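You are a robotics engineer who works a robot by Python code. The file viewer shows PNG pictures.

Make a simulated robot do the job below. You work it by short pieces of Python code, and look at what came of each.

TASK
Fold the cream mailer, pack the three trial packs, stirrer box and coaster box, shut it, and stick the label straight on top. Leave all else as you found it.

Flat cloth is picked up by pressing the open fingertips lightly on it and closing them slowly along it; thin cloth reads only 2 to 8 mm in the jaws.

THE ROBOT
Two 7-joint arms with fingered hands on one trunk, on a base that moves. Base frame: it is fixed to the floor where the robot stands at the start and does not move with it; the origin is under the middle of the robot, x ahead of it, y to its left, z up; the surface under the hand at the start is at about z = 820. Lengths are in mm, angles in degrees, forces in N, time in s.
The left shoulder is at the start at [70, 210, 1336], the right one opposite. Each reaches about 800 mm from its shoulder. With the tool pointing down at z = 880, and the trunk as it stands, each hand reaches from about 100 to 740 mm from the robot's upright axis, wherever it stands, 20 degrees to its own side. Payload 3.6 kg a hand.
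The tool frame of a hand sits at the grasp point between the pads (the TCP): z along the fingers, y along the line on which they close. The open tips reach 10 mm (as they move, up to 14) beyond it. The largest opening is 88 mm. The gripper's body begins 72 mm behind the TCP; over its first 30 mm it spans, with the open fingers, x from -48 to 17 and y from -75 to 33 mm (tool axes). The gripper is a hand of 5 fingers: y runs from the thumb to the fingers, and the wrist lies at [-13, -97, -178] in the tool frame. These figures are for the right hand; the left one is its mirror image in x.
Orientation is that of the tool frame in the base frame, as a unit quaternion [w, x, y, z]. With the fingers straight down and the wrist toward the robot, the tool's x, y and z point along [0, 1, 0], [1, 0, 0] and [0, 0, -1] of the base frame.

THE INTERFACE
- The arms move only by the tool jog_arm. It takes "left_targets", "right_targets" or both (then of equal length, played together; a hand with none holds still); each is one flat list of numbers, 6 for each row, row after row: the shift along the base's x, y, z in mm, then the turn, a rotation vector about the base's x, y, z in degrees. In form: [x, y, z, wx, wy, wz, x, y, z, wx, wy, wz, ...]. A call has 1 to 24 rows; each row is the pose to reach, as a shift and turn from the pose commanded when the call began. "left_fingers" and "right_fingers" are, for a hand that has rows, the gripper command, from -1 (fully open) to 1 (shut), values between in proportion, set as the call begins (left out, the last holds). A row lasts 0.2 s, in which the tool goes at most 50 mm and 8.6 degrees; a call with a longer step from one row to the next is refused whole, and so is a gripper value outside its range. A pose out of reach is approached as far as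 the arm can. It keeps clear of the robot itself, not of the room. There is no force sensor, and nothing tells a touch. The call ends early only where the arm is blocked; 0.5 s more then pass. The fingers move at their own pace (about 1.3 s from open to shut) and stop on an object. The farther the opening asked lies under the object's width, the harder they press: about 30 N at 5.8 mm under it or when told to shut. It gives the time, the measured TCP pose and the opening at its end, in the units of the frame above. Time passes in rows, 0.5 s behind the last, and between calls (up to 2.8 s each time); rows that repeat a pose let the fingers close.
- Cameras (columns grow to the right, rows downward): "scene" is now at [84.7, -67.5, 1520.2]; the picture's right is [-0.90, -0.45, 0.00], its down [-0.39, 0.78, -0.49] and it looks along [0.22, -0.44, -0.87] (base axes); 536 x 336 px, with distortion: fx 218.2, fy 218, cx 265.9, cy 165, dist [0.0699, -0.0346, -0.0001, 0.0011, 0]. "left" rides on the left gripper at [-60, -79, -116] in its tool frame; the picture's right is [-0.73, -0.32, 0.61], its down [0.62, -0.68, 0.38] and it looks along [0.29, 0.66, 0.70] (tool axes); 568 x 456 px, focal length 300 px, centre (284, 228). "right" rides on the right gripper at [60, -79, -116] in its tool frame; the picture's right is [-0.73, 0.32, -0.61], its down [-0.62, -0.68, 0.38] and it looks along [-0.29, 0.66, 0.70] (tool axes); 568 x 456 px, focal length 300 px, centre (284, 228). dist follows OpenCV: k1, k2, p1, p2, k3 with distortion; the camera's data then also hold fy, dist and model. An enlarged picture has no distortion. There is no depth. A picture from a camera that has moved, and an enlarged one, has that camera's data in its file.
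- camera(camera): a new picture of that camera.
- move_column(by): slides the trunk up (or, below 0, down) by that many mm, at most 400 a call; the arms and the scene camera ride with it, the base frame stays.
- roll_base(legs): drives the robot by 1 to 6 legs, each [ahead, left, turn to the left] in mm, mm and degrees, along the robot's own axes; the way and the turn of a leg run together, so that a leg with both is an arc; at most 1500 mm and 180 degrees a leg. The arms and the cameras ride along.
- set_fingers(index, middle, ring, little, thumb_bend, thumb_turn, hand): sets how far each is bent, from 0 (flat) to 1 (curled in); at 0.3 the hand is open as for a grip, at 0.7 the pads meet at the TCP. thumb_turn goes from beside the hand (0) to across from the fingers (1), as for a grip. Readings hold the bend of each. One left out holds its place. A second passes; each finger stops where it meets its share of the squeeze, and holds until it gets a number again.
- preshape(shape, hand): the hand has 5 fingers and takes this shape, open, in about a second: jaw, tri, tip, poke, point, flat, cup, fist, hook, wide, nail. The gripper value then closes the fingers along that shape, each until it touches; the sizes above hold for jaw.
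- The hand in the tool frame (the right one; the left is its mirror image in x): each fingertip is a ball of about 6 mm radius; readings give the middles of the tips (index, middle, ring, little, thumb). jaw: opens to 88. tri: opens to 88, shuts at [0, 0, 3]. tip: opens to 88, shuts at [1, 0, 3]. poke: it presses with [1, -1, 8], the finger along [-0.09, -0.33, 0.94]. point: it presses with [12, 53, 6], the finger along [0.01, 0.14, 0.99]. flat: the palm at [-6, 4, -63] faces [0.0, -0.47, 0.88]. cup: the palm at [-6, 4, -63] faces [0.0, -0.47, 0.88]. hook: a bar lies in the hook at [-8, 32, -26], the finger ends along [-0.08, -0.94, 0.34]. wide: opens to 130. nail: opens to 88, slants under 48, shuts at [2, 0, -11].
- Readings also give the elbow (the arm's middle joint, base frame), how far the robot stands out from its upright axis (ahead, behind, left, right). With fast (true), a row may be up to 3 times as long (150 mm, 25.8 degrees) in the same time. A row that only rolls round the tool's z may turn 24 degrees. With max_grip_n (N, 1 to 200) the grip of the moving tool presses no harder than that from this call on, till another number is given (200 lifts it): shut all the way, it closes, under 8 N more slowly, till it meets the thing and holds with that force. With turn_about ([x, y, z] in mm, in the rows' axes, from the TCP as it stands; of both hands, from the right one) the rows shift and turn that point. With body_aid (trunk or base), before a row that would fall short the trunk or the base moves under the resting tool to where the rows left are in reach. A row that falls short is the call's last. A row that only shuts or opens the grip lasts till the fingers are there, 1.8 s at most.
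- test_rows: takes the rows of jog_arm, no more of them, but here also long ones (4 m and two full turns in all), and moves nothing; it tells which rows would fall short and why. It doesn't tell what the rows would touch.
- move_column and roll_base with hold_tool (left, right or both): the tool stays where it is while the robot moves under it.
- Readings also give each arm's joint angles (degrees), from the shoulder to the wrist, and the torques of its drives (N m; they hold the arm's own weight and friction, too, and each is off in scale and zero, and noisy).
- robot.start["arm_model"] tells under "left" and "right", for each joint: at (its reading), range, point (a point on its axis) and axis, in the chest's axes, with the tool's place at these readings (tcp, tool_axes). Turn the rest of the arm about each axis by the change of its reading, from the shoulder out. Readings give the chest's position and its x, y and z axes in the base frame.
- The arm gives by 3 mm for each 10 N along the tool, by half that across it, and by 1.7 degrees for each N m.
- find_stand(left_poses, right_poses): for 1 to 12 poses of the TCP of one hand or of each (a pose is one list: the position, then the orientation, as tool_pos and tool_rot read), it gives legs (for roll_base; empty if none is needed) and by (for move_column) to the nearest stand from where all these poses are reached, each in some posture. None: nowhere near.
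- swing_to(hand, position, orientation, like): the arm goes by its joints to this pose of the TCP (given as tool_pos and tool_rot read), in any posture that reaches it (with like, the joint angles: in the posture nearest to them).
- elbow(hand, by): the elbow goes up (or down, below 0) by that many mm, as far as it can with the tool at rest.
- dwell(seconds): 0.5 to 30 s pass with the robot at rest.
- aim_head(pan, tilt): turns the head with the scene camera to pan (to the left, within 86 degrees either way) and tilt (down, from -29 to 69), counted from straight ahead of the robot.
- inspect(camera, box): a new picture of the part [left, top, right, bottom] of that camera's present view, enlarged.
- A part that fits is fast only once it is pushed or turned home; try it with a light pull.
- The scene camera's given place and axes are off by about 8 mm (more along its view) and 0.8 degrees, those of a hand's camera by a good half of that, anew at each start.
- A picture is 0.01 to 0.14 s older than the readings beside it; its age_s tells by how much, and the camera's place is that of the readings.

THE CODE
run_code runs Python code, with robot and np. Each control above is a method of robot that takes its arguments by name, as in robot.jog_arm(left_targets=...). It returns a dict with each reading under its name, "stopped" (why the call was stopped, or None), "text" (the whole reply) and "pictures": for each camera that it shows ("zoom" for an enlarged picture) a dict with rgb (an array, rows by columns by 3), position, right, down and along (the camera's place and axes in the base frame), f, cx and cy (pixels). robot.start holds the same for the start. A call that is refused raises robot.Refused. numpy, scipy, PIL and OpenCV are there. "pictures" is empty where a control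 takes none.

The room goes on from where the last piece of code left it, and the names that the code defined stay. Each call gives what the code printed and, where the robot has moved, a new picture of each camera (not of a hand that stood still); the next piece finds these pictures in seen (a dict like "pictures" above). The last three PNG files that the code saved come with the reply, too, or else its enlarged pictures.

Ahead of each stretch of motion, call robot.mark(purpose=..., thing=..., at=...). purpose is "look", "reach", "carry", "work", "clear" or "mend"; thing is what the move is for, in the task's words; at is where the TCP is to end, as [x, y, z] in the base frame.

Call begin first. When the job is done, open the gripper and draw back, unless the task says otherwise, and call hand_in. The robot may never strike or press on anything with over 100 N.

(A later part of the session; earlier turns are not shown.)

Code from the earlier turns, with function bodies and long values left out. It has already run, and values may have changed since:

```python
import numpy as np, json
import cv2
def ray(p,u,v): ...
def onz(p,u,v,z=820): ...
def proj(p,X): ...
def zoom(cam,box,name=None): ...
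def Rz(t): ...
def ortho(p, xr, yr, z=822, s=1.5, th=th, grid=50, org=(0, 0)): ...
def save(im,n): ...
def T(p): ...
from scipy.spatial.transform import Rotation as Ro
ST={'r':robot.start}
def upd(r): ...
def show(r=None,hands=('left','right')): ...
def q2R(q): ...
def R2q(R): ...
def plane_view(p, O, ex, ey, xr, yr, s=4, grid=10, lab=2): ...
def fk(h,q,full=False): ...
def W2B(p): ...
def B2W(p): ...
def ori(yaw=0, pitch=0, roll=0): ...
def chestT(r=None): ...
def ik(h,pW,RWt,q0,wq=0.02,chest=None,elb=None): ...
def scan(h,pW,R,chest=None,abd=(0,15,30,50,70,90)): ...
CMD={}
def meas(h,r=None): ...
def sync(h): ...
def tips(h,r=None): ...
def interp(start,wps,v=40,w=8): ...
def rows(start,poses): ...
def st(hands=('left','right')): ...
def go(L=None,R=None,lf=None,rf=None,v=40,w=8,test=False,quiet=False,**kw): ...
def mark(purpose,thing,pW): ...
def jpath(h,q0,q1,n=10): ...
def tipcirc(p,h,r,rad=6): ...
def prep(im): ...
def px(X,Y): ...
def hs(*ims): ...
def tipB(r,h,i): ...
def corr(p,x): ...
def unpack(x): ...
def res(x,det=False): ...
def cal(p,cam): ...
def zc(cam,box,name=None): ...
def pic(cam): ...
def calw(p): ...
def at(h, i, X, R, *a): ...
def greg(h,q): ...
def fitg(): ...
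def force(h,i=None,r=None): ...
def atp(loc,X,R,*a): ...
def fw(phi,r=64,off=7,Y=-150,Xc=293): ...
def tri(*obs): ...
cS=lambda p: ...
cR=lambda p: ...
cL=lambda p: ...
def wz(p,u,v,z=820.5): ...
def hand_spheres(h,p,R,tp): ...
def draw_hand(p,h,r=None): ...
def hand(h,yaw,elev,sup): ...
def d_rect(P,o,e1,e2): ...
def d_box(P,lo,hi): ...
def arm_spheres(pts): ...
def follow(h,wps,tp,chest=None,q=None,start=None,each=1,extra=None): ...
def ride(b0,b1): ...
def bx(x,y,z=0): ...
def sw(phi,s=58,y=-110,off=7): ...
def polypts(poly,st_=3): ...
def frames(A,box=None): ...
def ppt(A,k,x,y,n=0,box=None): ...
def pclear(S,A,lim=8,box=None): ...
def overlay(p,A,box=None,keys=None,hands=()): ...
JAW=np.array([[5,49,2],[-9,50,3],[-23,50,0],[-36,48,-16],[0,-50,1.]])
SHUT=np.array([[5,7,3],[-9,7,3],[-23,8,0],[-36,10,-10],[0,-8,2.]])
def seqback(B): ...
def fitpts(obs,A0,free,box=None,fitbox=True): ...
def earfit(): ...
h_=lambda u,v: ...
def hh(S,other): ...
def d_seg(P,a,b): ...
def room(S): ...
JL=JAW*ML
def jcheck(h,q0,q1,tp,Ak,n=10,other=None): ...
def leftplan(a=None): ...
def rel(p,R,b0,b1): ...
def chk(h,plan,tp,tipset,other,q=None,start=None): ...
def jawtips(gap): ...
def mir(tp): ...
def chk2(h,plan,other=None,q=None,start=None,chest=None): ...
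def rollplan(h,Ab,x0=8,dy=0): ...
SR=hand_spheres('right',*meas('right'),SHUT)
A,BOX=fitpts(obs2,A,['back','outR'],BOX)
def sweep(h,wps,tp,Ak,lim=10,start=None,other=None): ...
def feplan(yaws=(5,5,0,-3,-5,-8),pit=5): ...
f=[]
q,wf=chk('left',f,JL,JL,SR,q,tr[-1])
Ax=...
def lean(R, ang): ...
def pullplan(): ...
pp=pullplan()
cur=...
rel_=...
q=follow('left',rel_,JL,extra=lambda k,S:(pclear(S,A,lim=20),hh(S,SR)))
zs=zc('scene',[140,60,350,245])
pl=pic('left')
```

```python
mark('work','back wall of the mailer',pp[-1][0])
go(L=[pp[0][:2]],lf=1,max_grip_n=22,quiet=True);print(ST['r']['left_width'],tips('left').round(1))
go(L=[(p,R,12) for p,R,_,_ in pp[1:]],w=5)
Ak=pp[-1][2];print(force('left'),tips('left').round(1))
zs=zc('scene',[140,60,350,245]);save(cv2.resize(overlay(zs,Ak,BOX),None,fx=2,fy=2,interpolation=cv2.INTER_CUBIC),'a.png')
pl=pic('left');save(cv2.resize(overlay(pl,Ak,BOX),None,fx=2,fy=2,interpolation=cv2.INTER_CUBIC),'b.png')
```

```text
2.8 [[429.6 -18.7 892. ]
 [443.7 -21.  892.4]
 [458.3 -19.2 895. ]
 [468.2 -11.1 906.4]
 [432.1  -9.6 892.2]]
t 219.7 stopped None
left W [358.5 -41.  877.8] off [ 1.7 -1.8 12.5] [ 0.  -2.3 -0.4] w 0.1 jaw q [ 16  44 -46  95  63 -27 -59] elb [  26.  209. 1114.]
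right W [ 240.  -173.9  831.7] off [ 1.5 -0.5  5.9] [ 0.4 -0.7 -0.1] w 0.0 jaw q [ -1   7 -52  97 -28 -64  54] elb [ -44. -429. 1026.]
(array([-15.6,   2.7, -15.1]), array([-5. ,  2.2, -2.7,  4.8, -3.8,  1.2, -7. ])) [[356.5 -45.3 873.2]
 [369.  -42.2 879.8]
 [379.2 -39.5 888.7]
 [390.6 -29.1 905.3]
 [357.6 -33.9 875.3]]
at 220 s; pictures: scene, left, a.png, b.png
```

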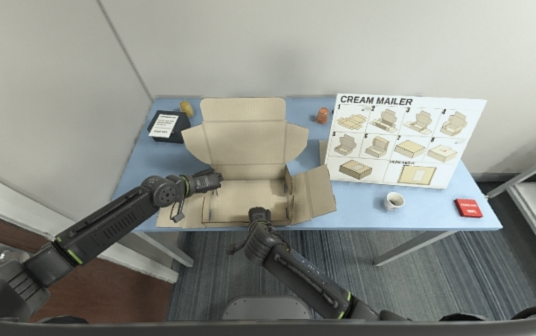

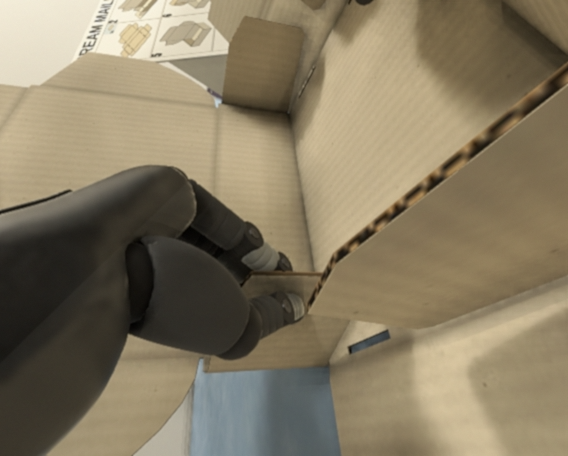

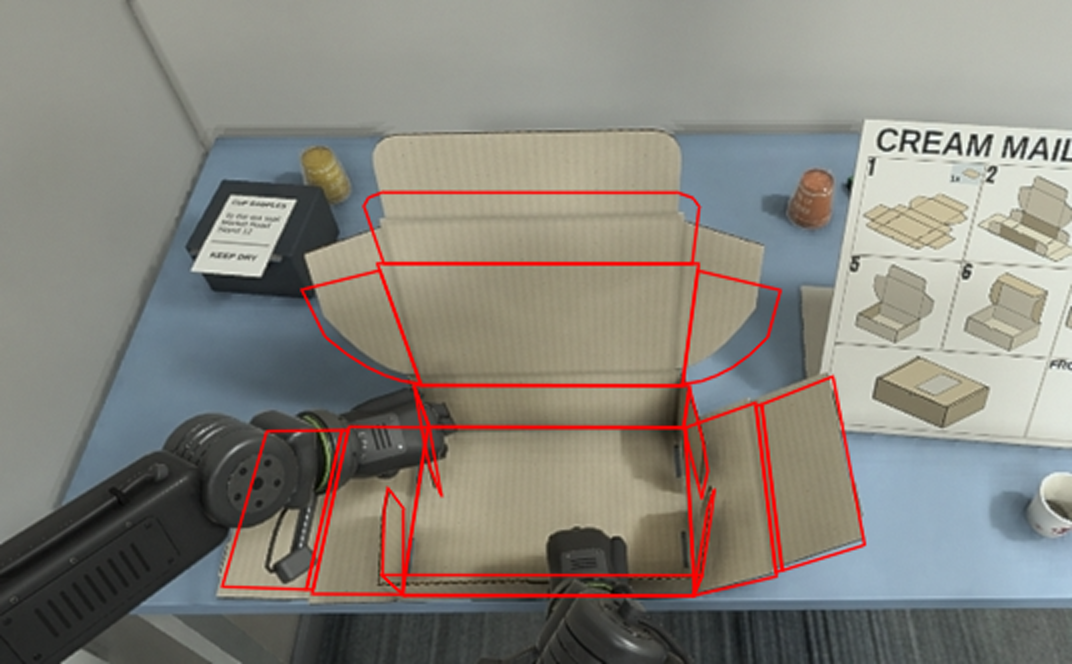

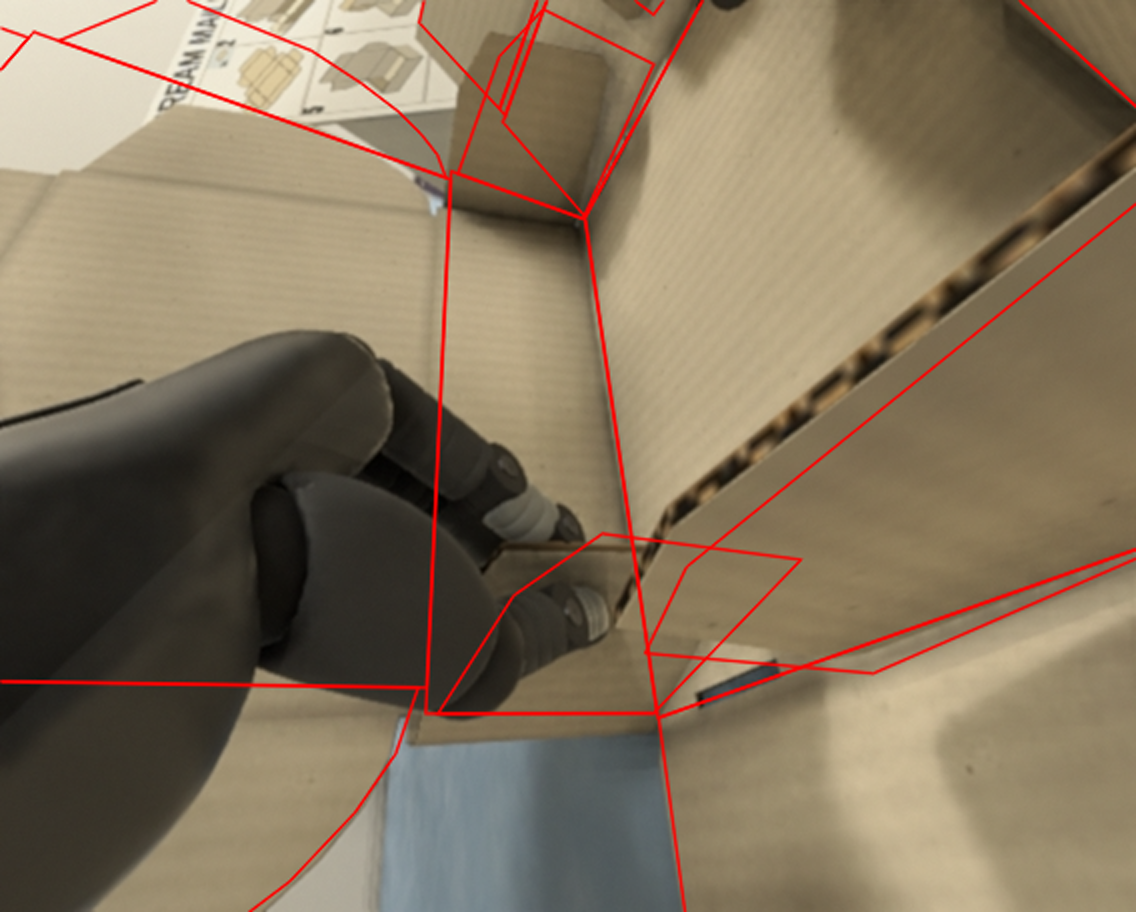

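```python
print({k:v for k,v in ST['r'].items() if k.startswith('left') and ('bend' in k or 'finger' in k)})
r=upd(robot.set_fingers(hand='left',little=0.3));st(('left',))
print({k:v for k,v in ST['r'].items() if k.startswith('left') and ('bend' in k or 'finger' in k)})
print(force('left'),tips('left').round(1))
zs=zc('scene',[140,60,350,245]);save(cv2.resize(overlay(zs,Ak,BOX),None,fx=2,fy=2,interpolation=cv2.INTER_CUBIC),'a.png')
pl=pic('left');save(cv2.resize(overlay(pl,Ak,BOX),None,fx=2,fy=2,interpolation=cv2.INTER_CUBIC),'b.png')
```

```text
{'left_bend': [0.7, 0.7, 0.7, 0.71, 0.68, 1.0], 'left_fingertips': [[-5.0, 2.9, 3.2], [9.4, 4.3, 3.1], [22.8, 5.7, -0.2], [42.8, 1.3, -9.8], [0.3, -7.3, 1.8]]}
t 221.0 stopped None
left W [354.4 -42.  868.1] off [-2.4 -2.8  2.8] [-0.1 -0.2 -0.1] w 0.1 fingers q [ 16  44 -47  94  64 -28 -59] elb [  30.  203. 1114.]
{'left_bend': [0.68, 0.7, 0.7, 0.44, 0.69, 1.0], 'left_fingertips': [[-3.7, 5.5, 3.6], [10.7, 5.3, 3.9], [23.1, 7.5, 0.0], [44.1, 35.4, -10.2], [1.1, -4.2, 1.3]]}
(array([ 3.3, -1. , -9.4]), array([-2.7, -3.5,  3.6, -0.2,  0. , -1.2, -1.1])) [[354.2 -48.4 864.1]
 [366.7 -43.7 869.6]
 [376.3 -42.  878.5]
 [397.8 -62.  900. ]
 [354.7 -37.7 866.8]]
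at 221 s; pictures: scene, left, a.png, b.png
```

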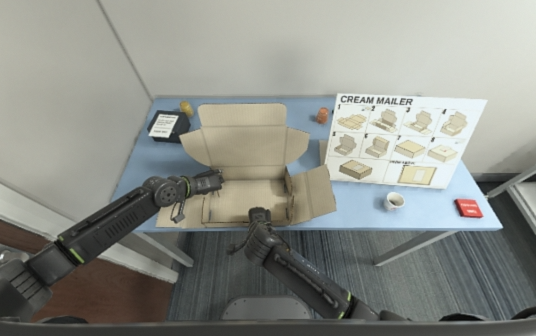

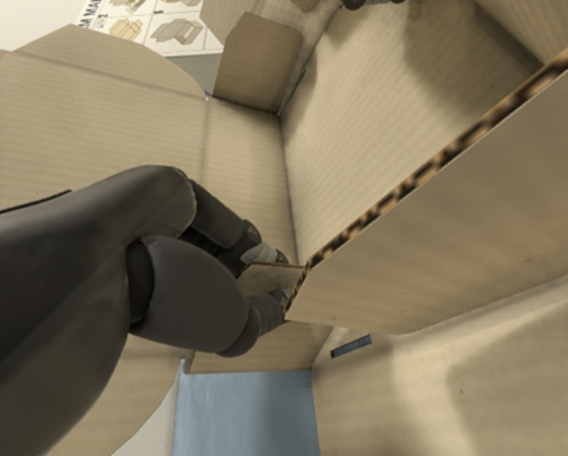

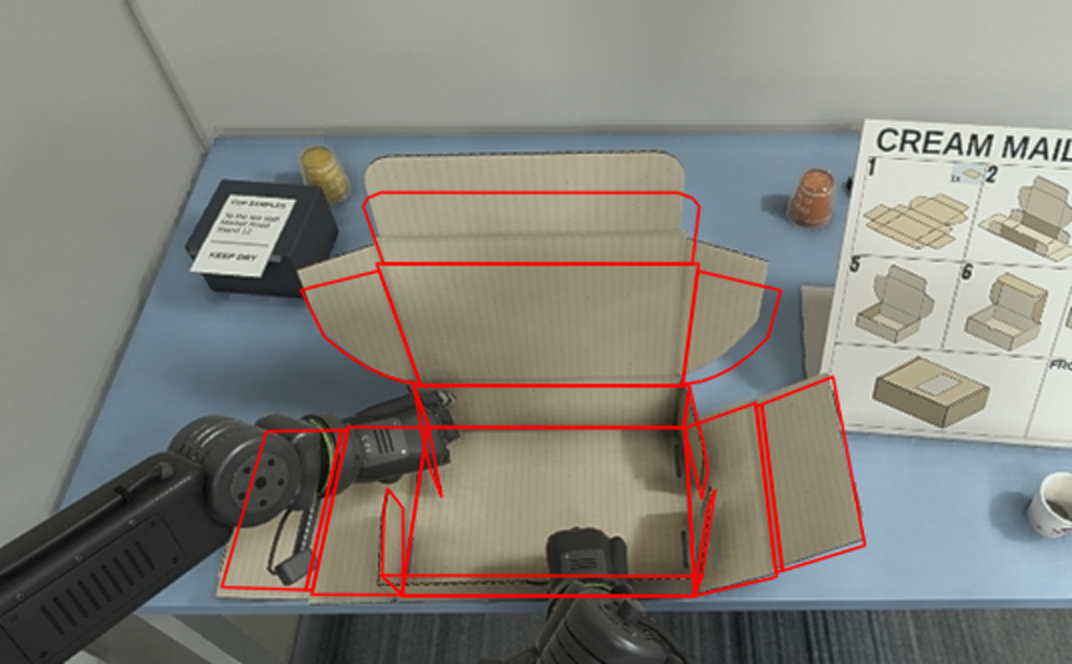

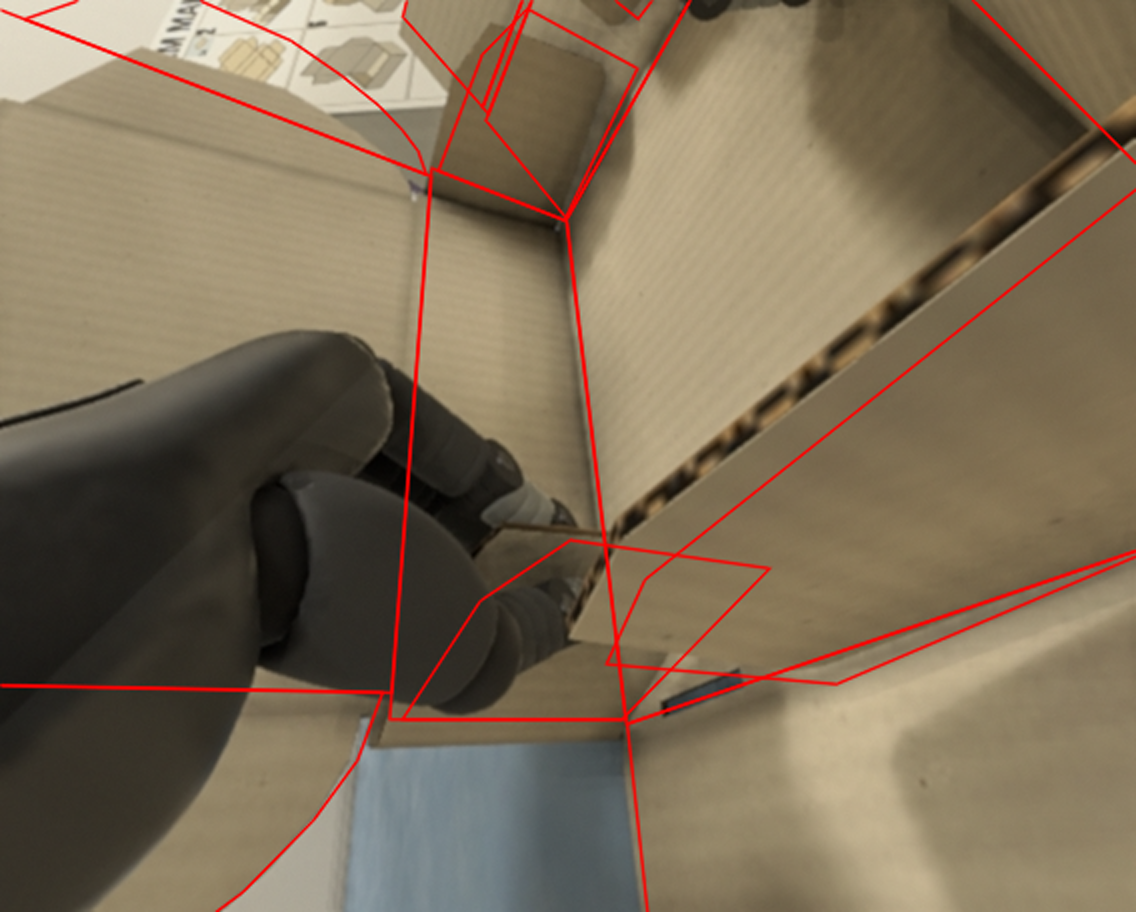

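```python
obs=[(zs,'inL',(81,294),h_(262,431)),(zs,'inL',(-81,294),h_(219,594)),(zs,'base',(-46,127),h_(411,554)),(zs,'base',(46,-127),h_(683,463)),(zs,'wingL',(302,191),h_(298,269)),(zs,'wingR',(302,-191),h_(768,261)),(zs,'inR',(81,-294),h_(833,377)),(zs,'inR',(-81,-294),h_(865,544)),(zs,'front',(-164.5,130),h_(379,584)),
(pl,'beL',(146,211),h_(498,525)),(pl,'beR',(146,-211),h_(503,26)),(pl,'feL',(-146,211),h_(570,638))]
Ax,Bx=fitpts(obs,dict(Ak,back=82),['back','lid','outR','front','beL','beR','feL'],BOX)
save(cv2.resize(overlay(pl,Ax,Bx),None,fx=2,fy=2,interpolation=cv2.INTER_CUBIC),'b.png')
Re,te=frames(Ax,Bx)['beL'];print([(Re.T@(t-te)-[87.5,130,0]).round(1) for t in tips('left')])
```

```text
fit {'back': 82.4, 'lid': 0.2, 'outR': 33.1, 'front': 77.8, 'beL': 112.4, 'beR': 84.0, 'feL': 84.6} [ 326.5 -150.4] 0.3 res [3.1 2.6 1.3 3.9 4.1 2.1 0.8 1.2 0.9 2.9 2.6 3.4]
[array([34.4, 70.1,  1.5]), array([41.6, 57.6,  1.7]), array([51.6, 49.2,  3.4]), array([75.7, 39.9, 28.9]), array([37.2, 65.8, -8.3])]
at 221 s; pictures: b.png
```

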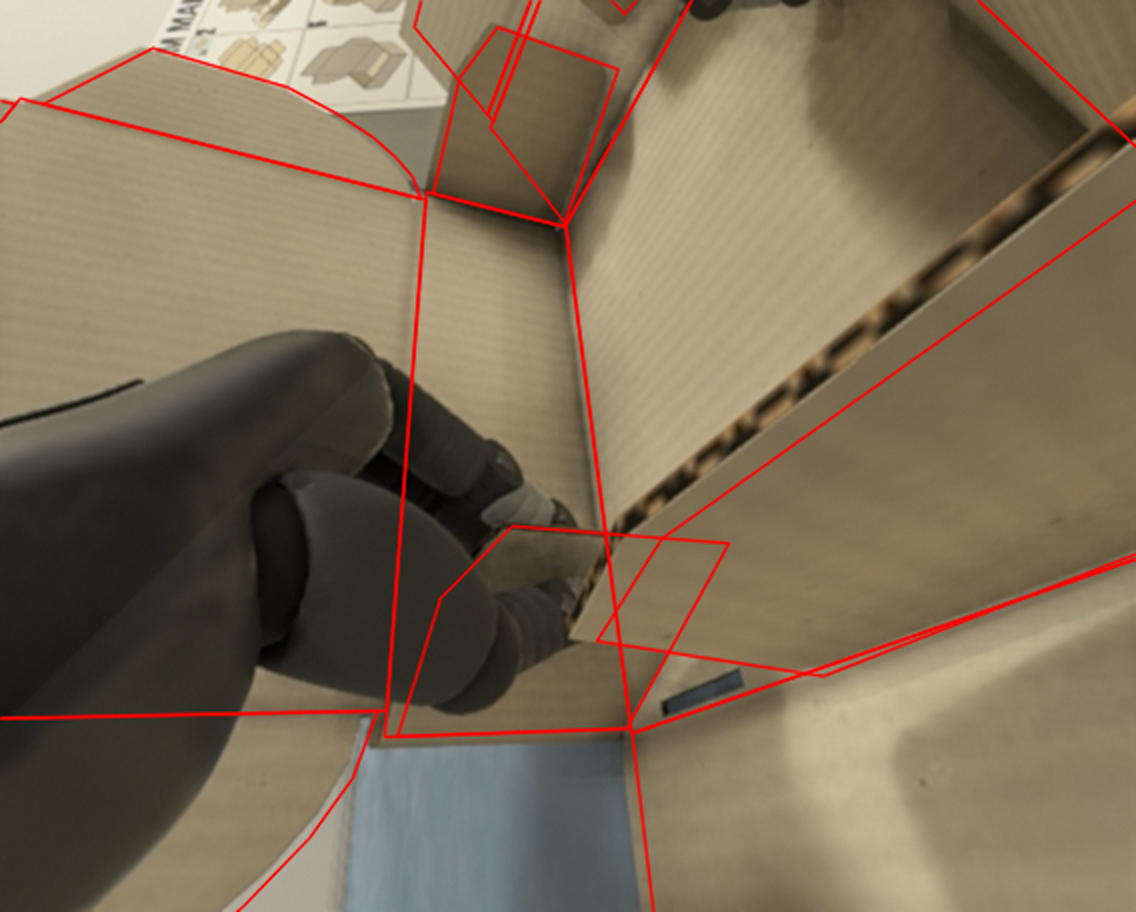

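```python
A,BOX=Ax,Bx
pL=CMD['left'][0]+[-5,0,-12]
mark('work','back wall of the mailer',pL)
go(L=[(pL,CMD['left'][1],6)])
print(force('left'),tips('left').round(1),ST['r']['left_bend'])
Ak=dict(A,back=90)
zs=zc('scene',[140,60,350,245]);save(cv2.resize(overlay(zs,Ak,BOX),None,fx=2,fy=2,interpolation=cv2.INTER_CUBIC),'a.png')
pl=pic('left');save(cv2.resize(overlay(pl,Ak,BOX),None,fx=2,fy=2,interpolation=cv2.INTER_CUBIC),'b.png')
```

```text
t 222.0 stopped None
left W [347.6 -41.8 859.9] off [-4.2 -2.7  6.6] [-0.2 -0.4 -0.5] w 0.1 fingers q [ 15  44 -47  93  65 -26 -61] elb [  28.  199. 1111.]
right W [ 239.9 -173.8  831.8] off [ 1.5 -0.4  6. ] [ 0.4 -0.7 -0.1] w 0.0 jaw q [ -1   7 -52  97 -28 -64  54] elb [ -44. -429. 1026.]
(array([  6.6,   1.3, -13.1]), array([-1.3, -4.5,  3.9,  0.3, -0.8, -2.2, -1.3])) [[347.3 -48.9 855. ]
 [360.5 -43.8 861.8]
 [369.6 -41.9 870.3]
 [391.7 -62.  892.6]
 [348.4 -38.8 860.7]] [0.67, 0.69, 0.7, 0.43, 0.69, 1.0]
at 222 s; pictures: scene, left, a.png, b.png
```

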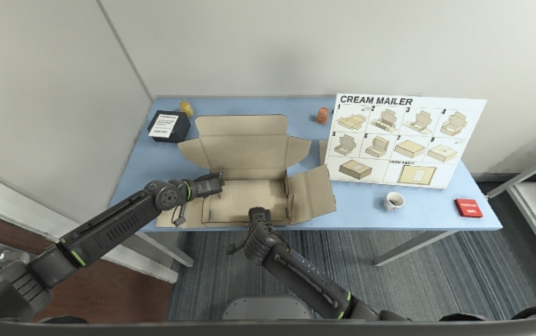

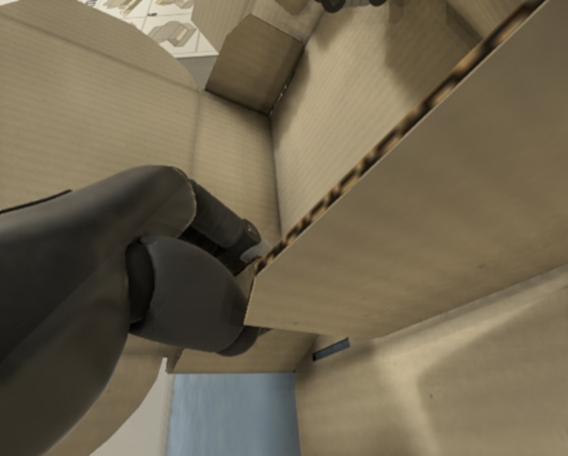

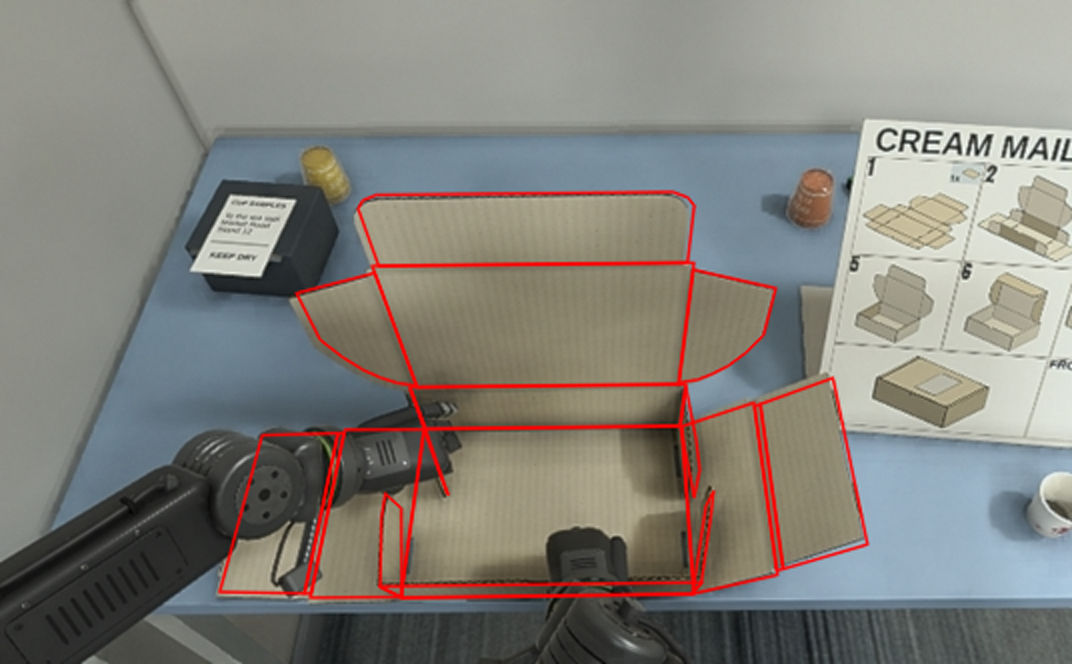

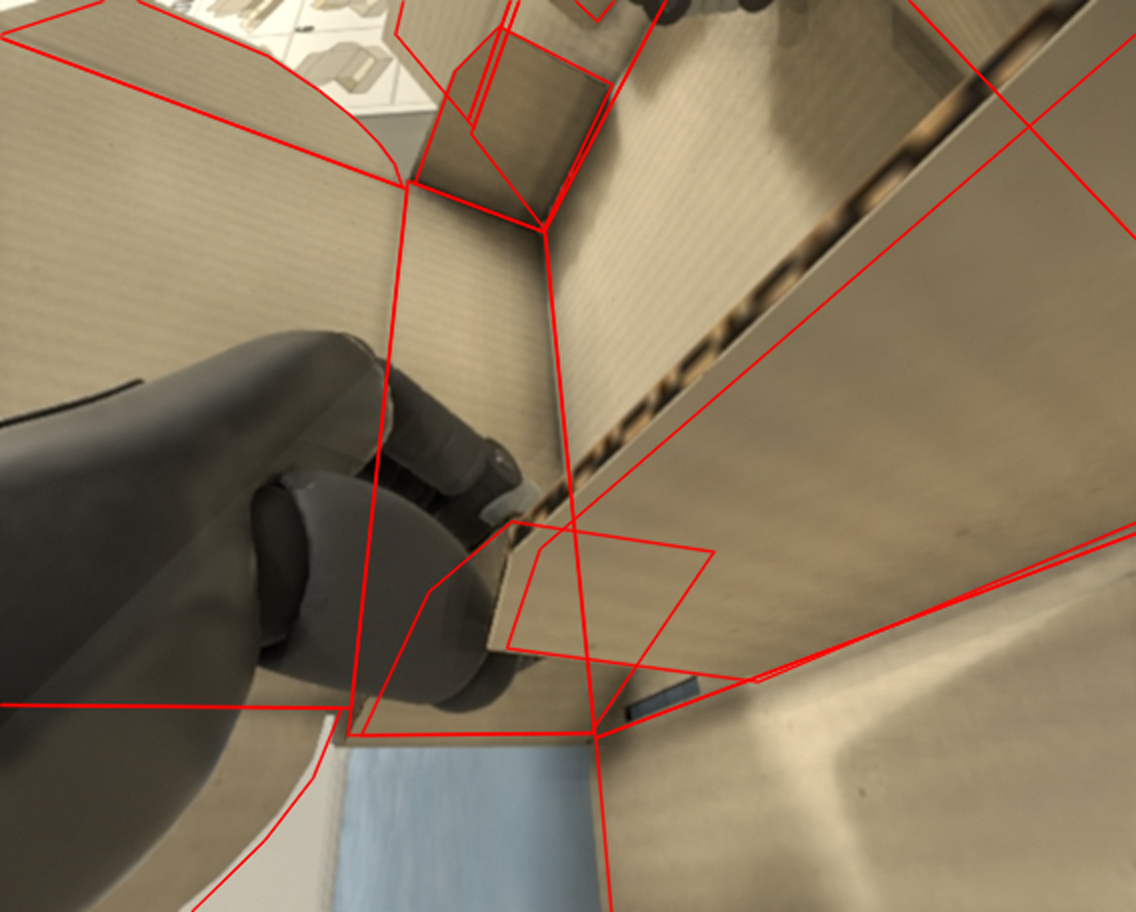

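```python
A['back']=90;A['outR']=34;A['inR']=2.5;A['spR']=2.5
SLh=hand_spheres('left',*meas('left'),ST['r']['left_fingertips'])
rp=rollplan('right',A)
pR,RR=meas('right')
tr=[(pR+[0,0,10],CMD['right'][1],8),(pR+[-4,0,95],CMD['right'][1],25),(np.array([262,-262,975.]),ori(32,15)),(np.array([300,-380,990.]),ori(62,24)),(np.array([322,-465,945.]),ori(84,30)),(rp[0][0]+[0,-8,10],rp[0][1])]
q=follow('right',tr,JAW,extra=lambda k,S:(pclear(S,A,lim=25),hh(S,SLh)))
sweep('right',tr[2:],JAW,A,start=tr[1][:2],lim=12)
chk2('right',rp,SLh,q=q,start=tr[-1])
r=go(R=tr+[x[:2] for x in rp],test=True)
```

```text
0 [ 240. -174.  842.] [ -1   7 -52  99 -26 -66  52] e0 elb [ -45. -428. 1029.] {'table': 15} ({'base': (13, 'mi_t'), 'front': (-1, 'thenar')}, (89, 'ix_p', 'ix_p'))
1 [ 236. -174.  927.] [  0   6 -52 114 -24 -81  44] e0 elb [ -40. -424. 1029.] {} ({}, (86, 'ix_t', 'ix_p'))
2 [ 262. -262.  975.] [  4  37 -45 129   6 -56  30] e0 elb [ -20. -581. 1082.] {} ({}, (162, 'ix_t', 'ix_p'))
3 [ 300. -380.  990.] [ 13  63 -41 111 106 -29 -59] e0 elb [  -4. -678. 1190.] {} ({}, (267, 'ix_t', 'ix_p'))
4 [ 322. -465.  945.] [  22   49  -33   70  126  -74 -102] e0 elb [  41. -635. 1149.] {} ({}, (339, 'ix_t', 'ix_p'))
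5 [ 327. -475.  869.] [  47   40  -90   34  164  -81 -132] e4 elb [ 125. -588. 1165.] {'table': 15, 'cup': 25} ({'inR': (22, 'ix_d')}, (346, 'mi_t', 'ix_p'))
37 [ 325. -470.  907.] {'inR': (11, 'mi_t')} {} 
38 [ 325. -471.  897.] {'inR': (8, 'mi_t')} {} 
39 [ 326. -473.  888.] {'inR': (10, 'mi_t')} {} 
0 0 [ 327. -467.  859.] [  46   38  -90   32  164  -81 -133] e5 elb [ 128. -579. 1158.] {'table': 5, 'cup': 16} ({}, (339, 'mi_t', 'ix_p'))
1 0 [ 327. -450.  881.] [  48   42  -90   43  164  -76 -130] e0 elb [ 123. -599. 1173.] {'table': 27, 'cup': 37} ({'inR': (2, 'ix_d')}, (321, 'mi_t', 'ix_p'))
2 0 [ 327. -400.  923.] [  51   49  -90   63  163  -65 -123] e0 elb [ 114. -624. 1196.] {} ({'inR': (3, 'mi_t')}, (273, 'mi_t', 'ix_p'))
3 0 [ 327. -344.  938.] [  50   46  -87   69  164  -59 -121] e0 elb [ 118. -615. 1189.] {} ({'inR': (1, 'mi_t')}, (223, 'mi_t', 'ix_p'))
4 0 [ 326. -289.  926.] [  49   41  -88   70  163  -53 -120] e0 elb [ 130. -592. 1174.] {} ({'inR': (0, 'mi_t')}, (167, 'mi_t', 'ix_p'))
5 0 [ 326. -274.  911.] [  52   39  -92   72  159  -46 -116] e0 elb [ 140. -584. 1178.] {} ({'inR': (0, 'mi_t')}, (146, 'mi_t', 'ix_p'))
6 0 [ 326. -266.  894.] [  56   37  -99   74  154  -38 -109] e0 elb [ 155. -575. 1189.] {} ({'inR': (0, 'mi_t')}, (137, 'mi_t', 'ix_p'))
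7 0 [ 326. -264.  873.] [  63   34 -109   75  148  -31 -100] e0 elb [ 176. -560. 1206.] {'table': 36} ({'inR': (0, 'mi_t')}, (137, 'ix_p', 'ix_p'))
8 0 [ 326. -271.  857.] [  68   30 -119   75  144  -26  -92] e0 elb [ 193. -544. 1222.] {'table': 26} ({'outR': (7, 'th_t'), 'spR': (7, 'thenar'), 'inR': (0, 'ix_t')}, (148, 'ix_p', 'ix_p'))
9 0 [ 326. -281.  850.] [  70   29 -122   75  143  -25  -89] e0 elb [ 197. -541. 1228.] {'table': 21} ({'feR': (4, 'ix_t'), 'beR': (4, 'mi_t'), 'outR': (4, 'th_t'), 'spR': (6, 'li_p'), 'inR': (-1, 'ix_t')}, (167, 'mi_p', 'ix_p'))
34 rows: right hand would fall short: row 15 (row 15: joint 5, 6 at its end (1 is at the shoulder); short by 14.0 mm and 0.0 degrees; another posture of the arm reaches the last pose; with body_aid the robot looks for a place from which the rows are in reach)
right fingertips at the last pose, as now bent (base frame): [[214.0, -370.0, 847.0], [224.0, -375.0, 848.0], [237.0, -380.0, 849.0], [249.0, -386.0, 859.0], [213.0, -381.0, 846.0]]
at 222 s; pictures: scene
```

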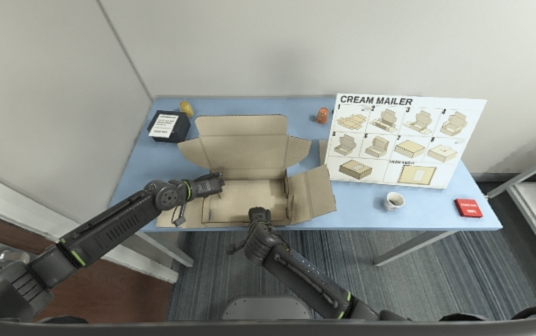

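```python
def rollplan(h,Ab,x0=8,dys=(-20,-20,-14,-9,-5,-2,0,0,0,0)):
    sd='R' if h=='right' else 'L';sg=-1 if h=='right' else 1;out=[]
    o0=Ab['out'+sd]
    for (o,t,rho,off,pit,gap),dy in zip(((o0,5,60,14,30,88),(o0+3,5,60,14,30,88),(60,8,60,10,34,88),(78,16,60,8,38,88),(88,45,58,7,38,88),(88,70,58,7,32,88),(88,95,58,7,24,80),(88,125,58,7,14,62),(89,155,56,7,6,36),(90,180,54,6,3,9)),dys):
        Ak=dict(Ab);Ak.update({'out'+sd:o,'sp'+sd:t/2,'in'+sd:t/2})
        if o>70: Ak.update({'fe'+sd:90,'be'+sd:90})
        X=ppt(Ak,'in'+sd,x0,sg*(218+rho),-off);R=ori(BOX['a']-sg*(90+dy),pit);tp=jawtips(gap);loc=(tp if h=='right' else mir(tp))[0]
        if not out: X=X+Rz(np.radians(BOX['a']))@[0,sg*22,0]
        out.append((X-R@loc,R,Ak,gap))
    return out
rp=rollplan('right',A,x0=-4)
tr=[(pR+[0,0,10],CMD['right'][1],8),(pR+[-2,0,85],ori(8,5),25),(np.array([262,-262,965.]),ori(28,15)),(np.array([290,-380,985.]),ori(52,22)),(np.array([302,-468,950.]),ori(66,28)),(rp[0][0]+[0,-8,15],rp[0][1])]
q=follow('right',tr,JAW,extra=lambda k,S:(pclear(S,A,lim=25),hh(S,SLh)))
sweep('right',tr[2:],JAW,A,start=tr[1][:2],lim=12)
chk2('right',rp,SLh,q=q,start=tr[-1])
r=go(R=tr+[x[:2] for x in rp],test=True)
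```

```text
0 [ 240. -174.  842.] [ -1   7 -52  99 -26 -66  52] e0 elb [ -45. -428. 1029.] {'table': 15} ({'base': (13, 'mi_t'), 'front': (-1, 'thenar')}, (89, 'ix_p', 'ix_p'))
1 [ 238. -174.  917.] [  0   8 -52 113 -24 -77  45] e0 elb [ -43. -432. 1029.] {} ({}, (84, 'ix_d', 'ix_p'))
2 [ 262. -262.  965.] [  3  35 -46 128   0 -57  34] e0 elb [ -26. -574. 1076.] {} ({}, (161, 'ix_t', 'ix_p'))
3 [ 290. -380.  985.] [ 48  72 -88 118  54  -4   5] e0 elb [  29. -696. 1257.] {} ({}, (268, 'ix_t', 'ix_p'))
4 [ 302. -468.  950.] [  79   67 -131   90   21   39   38] e0 elb [  73. -686. 1291.] {} ({}, (344, 'ix_t', 'ix_p'))
5 [ 314. -482.  889.] [  66   55 -128   67   25   55   33] e0 elb [ 109. -651. 1241.] {'table': 37, 'cup': 41} ({'inR': (20, 'ix_t')}, (353, 'ix_t', 'ix_p'))
0 0 [ 314. -474.  874.] [  63   53 -127   65   27   55   32] e0 elb [ 113. -642. 1228.] {'table': 22, 'cup': 38} ({}, (346, 'ix_t', 'ix_p'))
1 0 [ 314. -447.  881.] [  64   53 -127   71   27   49   31] e0 elb [ 115. -644. 1234.] {'table': 28} ({'inR': (-1, 'ix_d')}, (319, 'ix_t', 'ix_p'))
2 0 [ 319. -398.  923.] [  70   52 -127   78   24   49   34] e0 elb [ 127. -641. 1252.] {} ({'inR': (3, 'ix_t')}, (273, 'ix_t', 'ix_p'))
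3 0 [ 322. -343.  938.] [  71   47 -126   79   25   49   34] e0 elb [ 147. -621. 1246.] {} ({'inR': (1, 'ix_t')}, (222, 'ix_t', 'ix_p'))
4 0 [ 325. -288.  926.] [  69   39 -125   75   25   47   35] e0 elb [ 171. -586. 1231.] {} ({'inR': (0, 'mi_t')}, (166, 'ix_t', 'ix_p'))
5 0 [ 327. -273.  911.] [  71   34 -128   74   22   44   38] e0 elb [ 187. -565. 1235.] {} ({'inR': (-1, 'mi_t')}, (145, 'mi_t', 'ix_p'))
6 0 [ 328. -264.  894.] [  75   29 -133   73   20   38   42] e0 elb [ 202. -544. 1245.] {} ({'inR': (0, 'mi_t')}, (136, 'mi_t', 'ix_p'))
7 0 [ 328. -263.  873.] [  78   24 -138   75   19   29   46] e0 elb [ 216. -521. 1257.] {'table': 35} ({'inR': (0, 'ix_t')}, (136, 'ix_p', 'ix_p'))
8 0 [ 328. -271.  856.] [  81   20 -144   75   19   24   51] e0 elb [ 226. -501. 1266.] {'table': 25} ({'outR': (6, 'th_t'), 'spR': (6, 'thenar'), 'inR': (0, 'ix_t')}, (148, 'ix_p', 'ix_p'))
9 0 [ 328. -281.  850.] [  82   19 -147   75   18   22   52] e0 elb [ 228. -496. 1270.] {'table': 21} ({'feR': (5, 'ix_t'), 'beR': (4, 'mi_t'), 'outR': (4, 'th_t'), 'spR': (6, 'li_p'), 'inR': (-1, 'ix_t')}, (166, 'ix_p', 'ix_p'))
34 rows: every row is in reach
right fingertips at the last pose, as now bent (base frame): [[215.0, -370.0, 847.0], [226.0, -375.0, 848.0], [239.0, -381.0, 848.0], [251.0, -387.0, 859.0], [215.0, -382.0, 846.0]]
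at 222 s; pictures: scene
```

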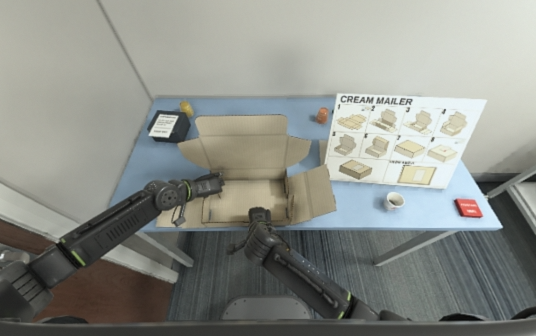

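```python
mark('reach','right side flap of the mailer',rp[0][0])
go(R=tr+[(rp[0][0],rp[0][1],20)],rf=-1)
zs=zc('scene',[140,60,350,245]);save(cv2.resize(overlay(zs,A,BOX),None,fx=2,fy=2,interpolation=cv2.INTER_CUBIC),'a.png')
pr=pic('right');save(cv2.resize(overlay(pr,A,BOX),None,fx=2,fy=2,interpolation=cv2.INTER_CUBIC),'b.png');print(force('left'))
```

```text
t 227.2 stopped None
left W [351.6 -41.6 859.1] off [-0.2 -2.4  5.8] [-0.1 -0.4 -0.4] w 0.1 fingers q [ 16  44 -47  93  65 -26 -61] elb [  28.  199. 1111.]
right W [ 314.1 -477.7  875.4] off [-0.1 -4.1  1.2] [ 0.   0.2 -0.1] w 81.6 jaw q [  12   47  -32   66  131  -61 -108] elb [  15. -632. 1125.]
(array([  1.3,   0.1, -12.5]), array([-3. , -2.6,  2.9,  0.1, -0.1, -0.7, -0.9]))
at 228 s; pictures: scene, right, a.png, b.png
```

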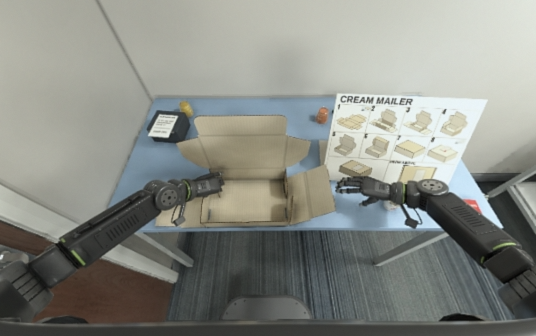

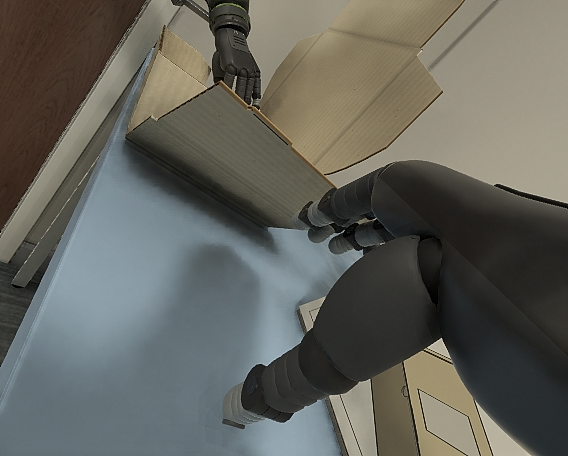

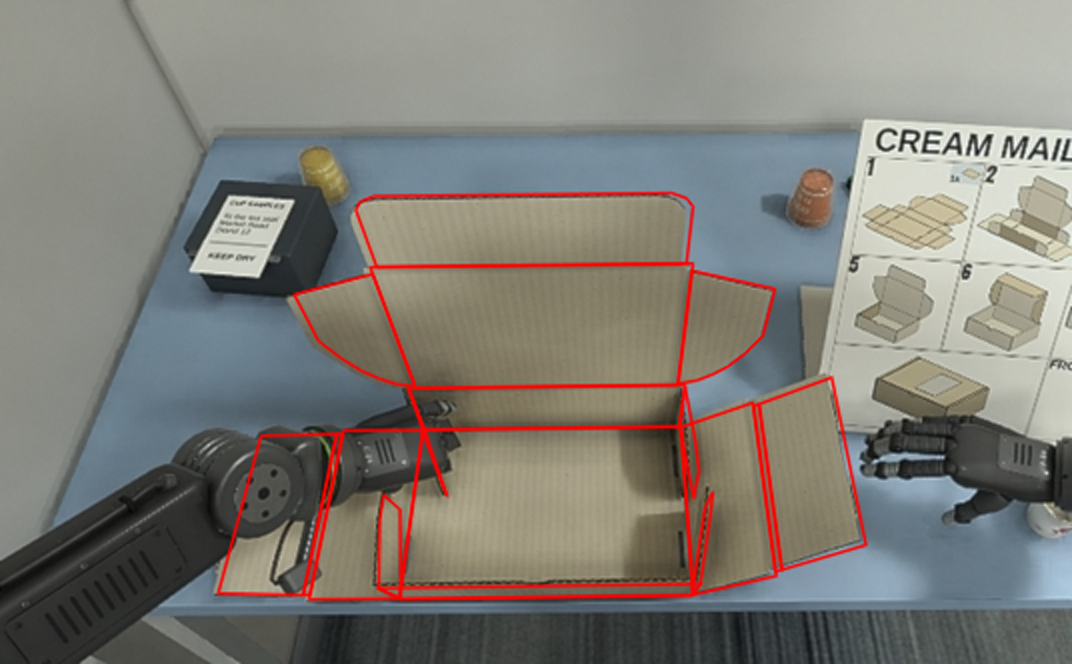

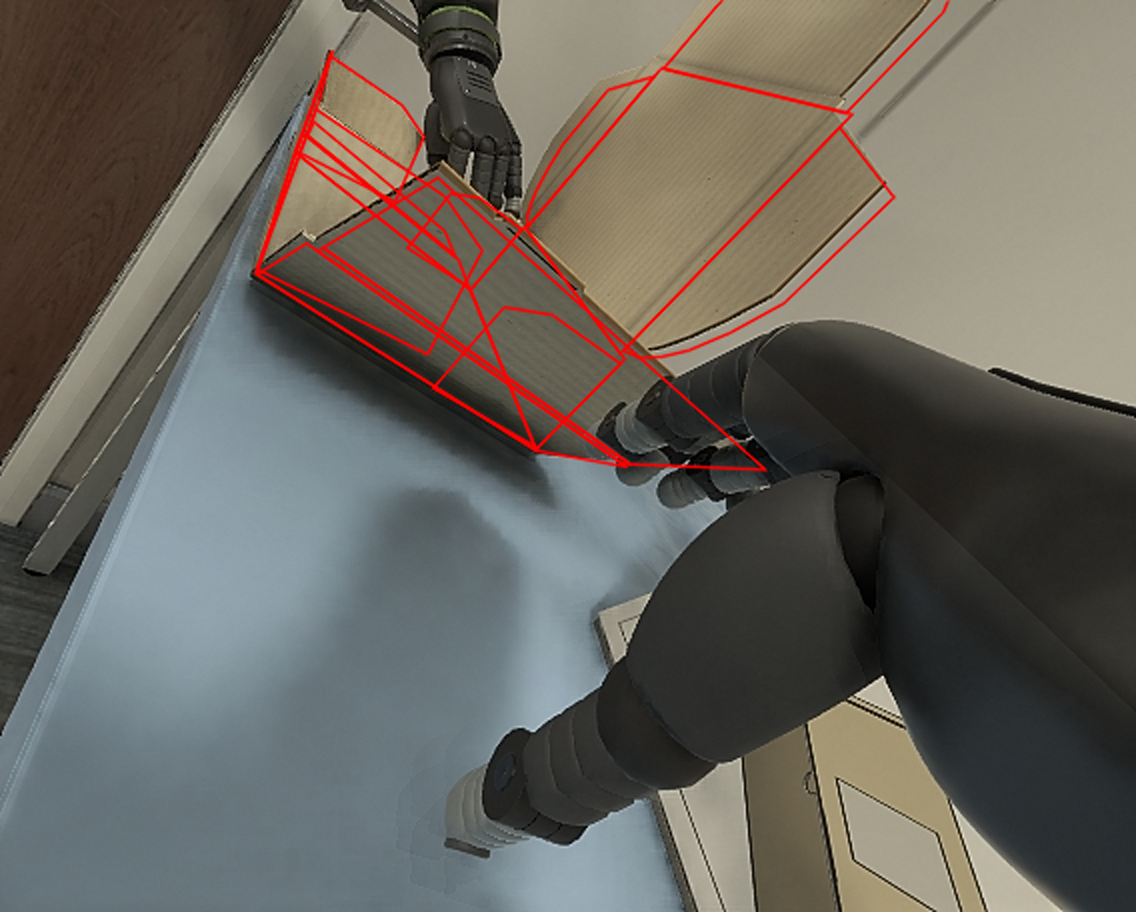

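```python
obs=[(zs,'inL',(81,294),h_(261,432)),(zs,'inL',(-81,294),h_(215,591)),(zs,'base',(-46,127),h_(407,553)),(zs,'wingL',(302,191),h_(289,298)),(zs,'wingR',(302,-191),h_(771,289)),(zs,'inR',(81,-294),h_(830,374)),(zs,'inR',(-81,-294),h_(862,541)),(zs,'front',(-164.5,130),h_(375,583)),
(pr,'inR',(-81,-294),h_(440,163)),(pr,'outR',(-87,-212),h_(305,232)),(pr,'wingR',(302,-191),h_(886,184)),(pr,'lid',(333,-123),h_(838,97))]
A,BOX=fitpts(obs,A,['back','outR','front'],BOX)
rp=rollplan('right',A,x0=-4)
chk2('right',rp[1:],SLh)
r=go(R=[x[:2] for x in rp[1:]],test=True)
```

```text
fit {'back': 91.6, 'outR': 34.8, 'front': 78.9} [ 327.1 -148.8] 0.1 res [2.4 0.7 0.7 0.9 4.4 2.2 1.7 0.3 0.3 1.4 0.5 2.9]
0 0 [ 314. -444.  883.] [  11   47  -33   73  129  -56 -105] e0 elb [   9. -628. 1125.] {'table': 30} ({'inR': (0, 'ix_d')}, (317, 'ix_t', 'ix_p'))
1 0 [ 318. -397.  923.] [  15   47  -35   79  128  -57 -100] e0 elb [  21. -625. 1126.] {} ({'inR': (3, 'ix_t')}, (271, 'ix_t', 'ix_p'))
2 0 [ 322. -341.  938.] [ 19  41 -38  80 127 -58 -99] e0 elb [  40. -603. 1114.] {} ({'inR': (1, 'ix_t')}, (221, 'ix_t', 'ix_p'))
3 0 [ 325. -287.  926.] [ 23  35 -43  76 123 -58 -98] e0 elb [  63. -572. 1101.] {} ({'inR': (0, 'mi_t')}, (165, 'ix_t', 'ix_p'))
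4 0 [ 327. -271.  911.] [ 27  33 -48  75 117 -57 -94] e0 elb [  81. -561. 1104.] {} ({'inR': (-1, 'mi_t')}, (144, 'mi_t', 'ix_p'))
5 0 [ 328. -263.  894.] [ 31  31 -53  74 109 -55 -88] e0 elb [  96. -554. 1110.] {} ({'inR': (0, 'mi_t')}, (134, 'mi_t', 'ix_p'))
6 0 [ 328. -261.  873.] [ 34  31 -59  75  98 -52 -78] e0 elb [ 109. -549. 1116.] {'table': 35} ({'inR': (0, 'ix_t')}, (134, 'ix_p', 'ix_p'))
7 0 [ 328. -269.  856.] [ 37  30 -64  75  90 -52 -70] e0 elb [ 117. -546. 1120.] {'table': 25} ({'outR': (6, 'th_t'), 'spR': (6, 'thenar'), 'inR': (0, 'ix_t')}, (146, 'ix_p', 'ix_p'))
8 0 [ 328. -280.  850.] [ 37  31 -65  75  87 -52 -68] e0 elb [ 119. -548. 1123.] {'table': 21} ({'feR': (5, 'ix_t'), 'beR': (4, 'mi_t'), 'outR': (4, 'th_t'), 'spR': (6, 'li_p'), 'inR': (-1, 'ix_t')}, (165, 'ix_p', 'ix_p'))
14 rows: every row is in reach
right fingertips at the last pose, as now bent (base frame): [[229.0, -327.0, 849.0], [243.0, -330.0, 848.0], [256.0, -334.0, 852.0], [267.0, -342.0, 868.0], [201.0, -421.0, 846.0]]
at 230 s; pictures: scene
```

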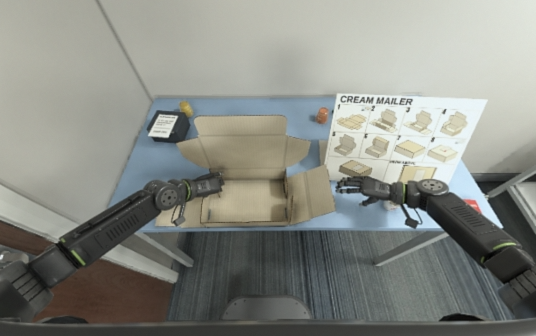

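```python
mark('work','right side wall of the mailer',rp[-1][0])
go(R=[(p,R,16) for p,R,_,_ in rp[1:5]])
Ak=rp[4][2];print(force('left'),force('right',1))
zs=zc('scene',[140,60,350,245]);save(cv2.resize(overlay(zs,Ak,BOX),None,fx=2,fy=2,interpolation=cv2.INTER_CUBIC),'a.png')
pr=pic('right');save(cv2.resize(overlay(pr,Ak,BOX),None,fx=2,fy=2,interpolation=cv2.INTER_CUBIC),'b.png')
pl=pic('left');save(cv2.resize(overlay(pl,Ak,BOX,keys=['outR','inR','feR','beR']),None,fx=2,fy=2,interpolation=cv2.INTER_CUBIC),'c.png')
```

```text
t 233.0 stopped None
left W [355.8 -38.7 862.8] off [4.  0.4 9.5] [ 0.1 -0.8  0.2] w 0.1 fingers q [ 16  44 -47  92  66 -26 -61] elb [  27.  203. 1115.]
right W [ 326.2 -296.1  931.2] off [ 1.2 -9.4  5. ] [1.9 0.3 0.1] w 78.0 jaw q [ 22  35 -42  76 125 -60 -99] elb [  61. -574. 1099.]
(array([-11.7, -11.1, -14.8]), array([-4. ,  1.8, -0.1, -0.2,  0.6,  2.1,  1.6])) (array([ 4.1, 16.8, -2.6]), array([-2.6,  0.2, -1.4, -2. ,  2.2,  0.5, -0.4]))
at 234 s; pictures: scene, right, left, a.png, b.png, c.png
```

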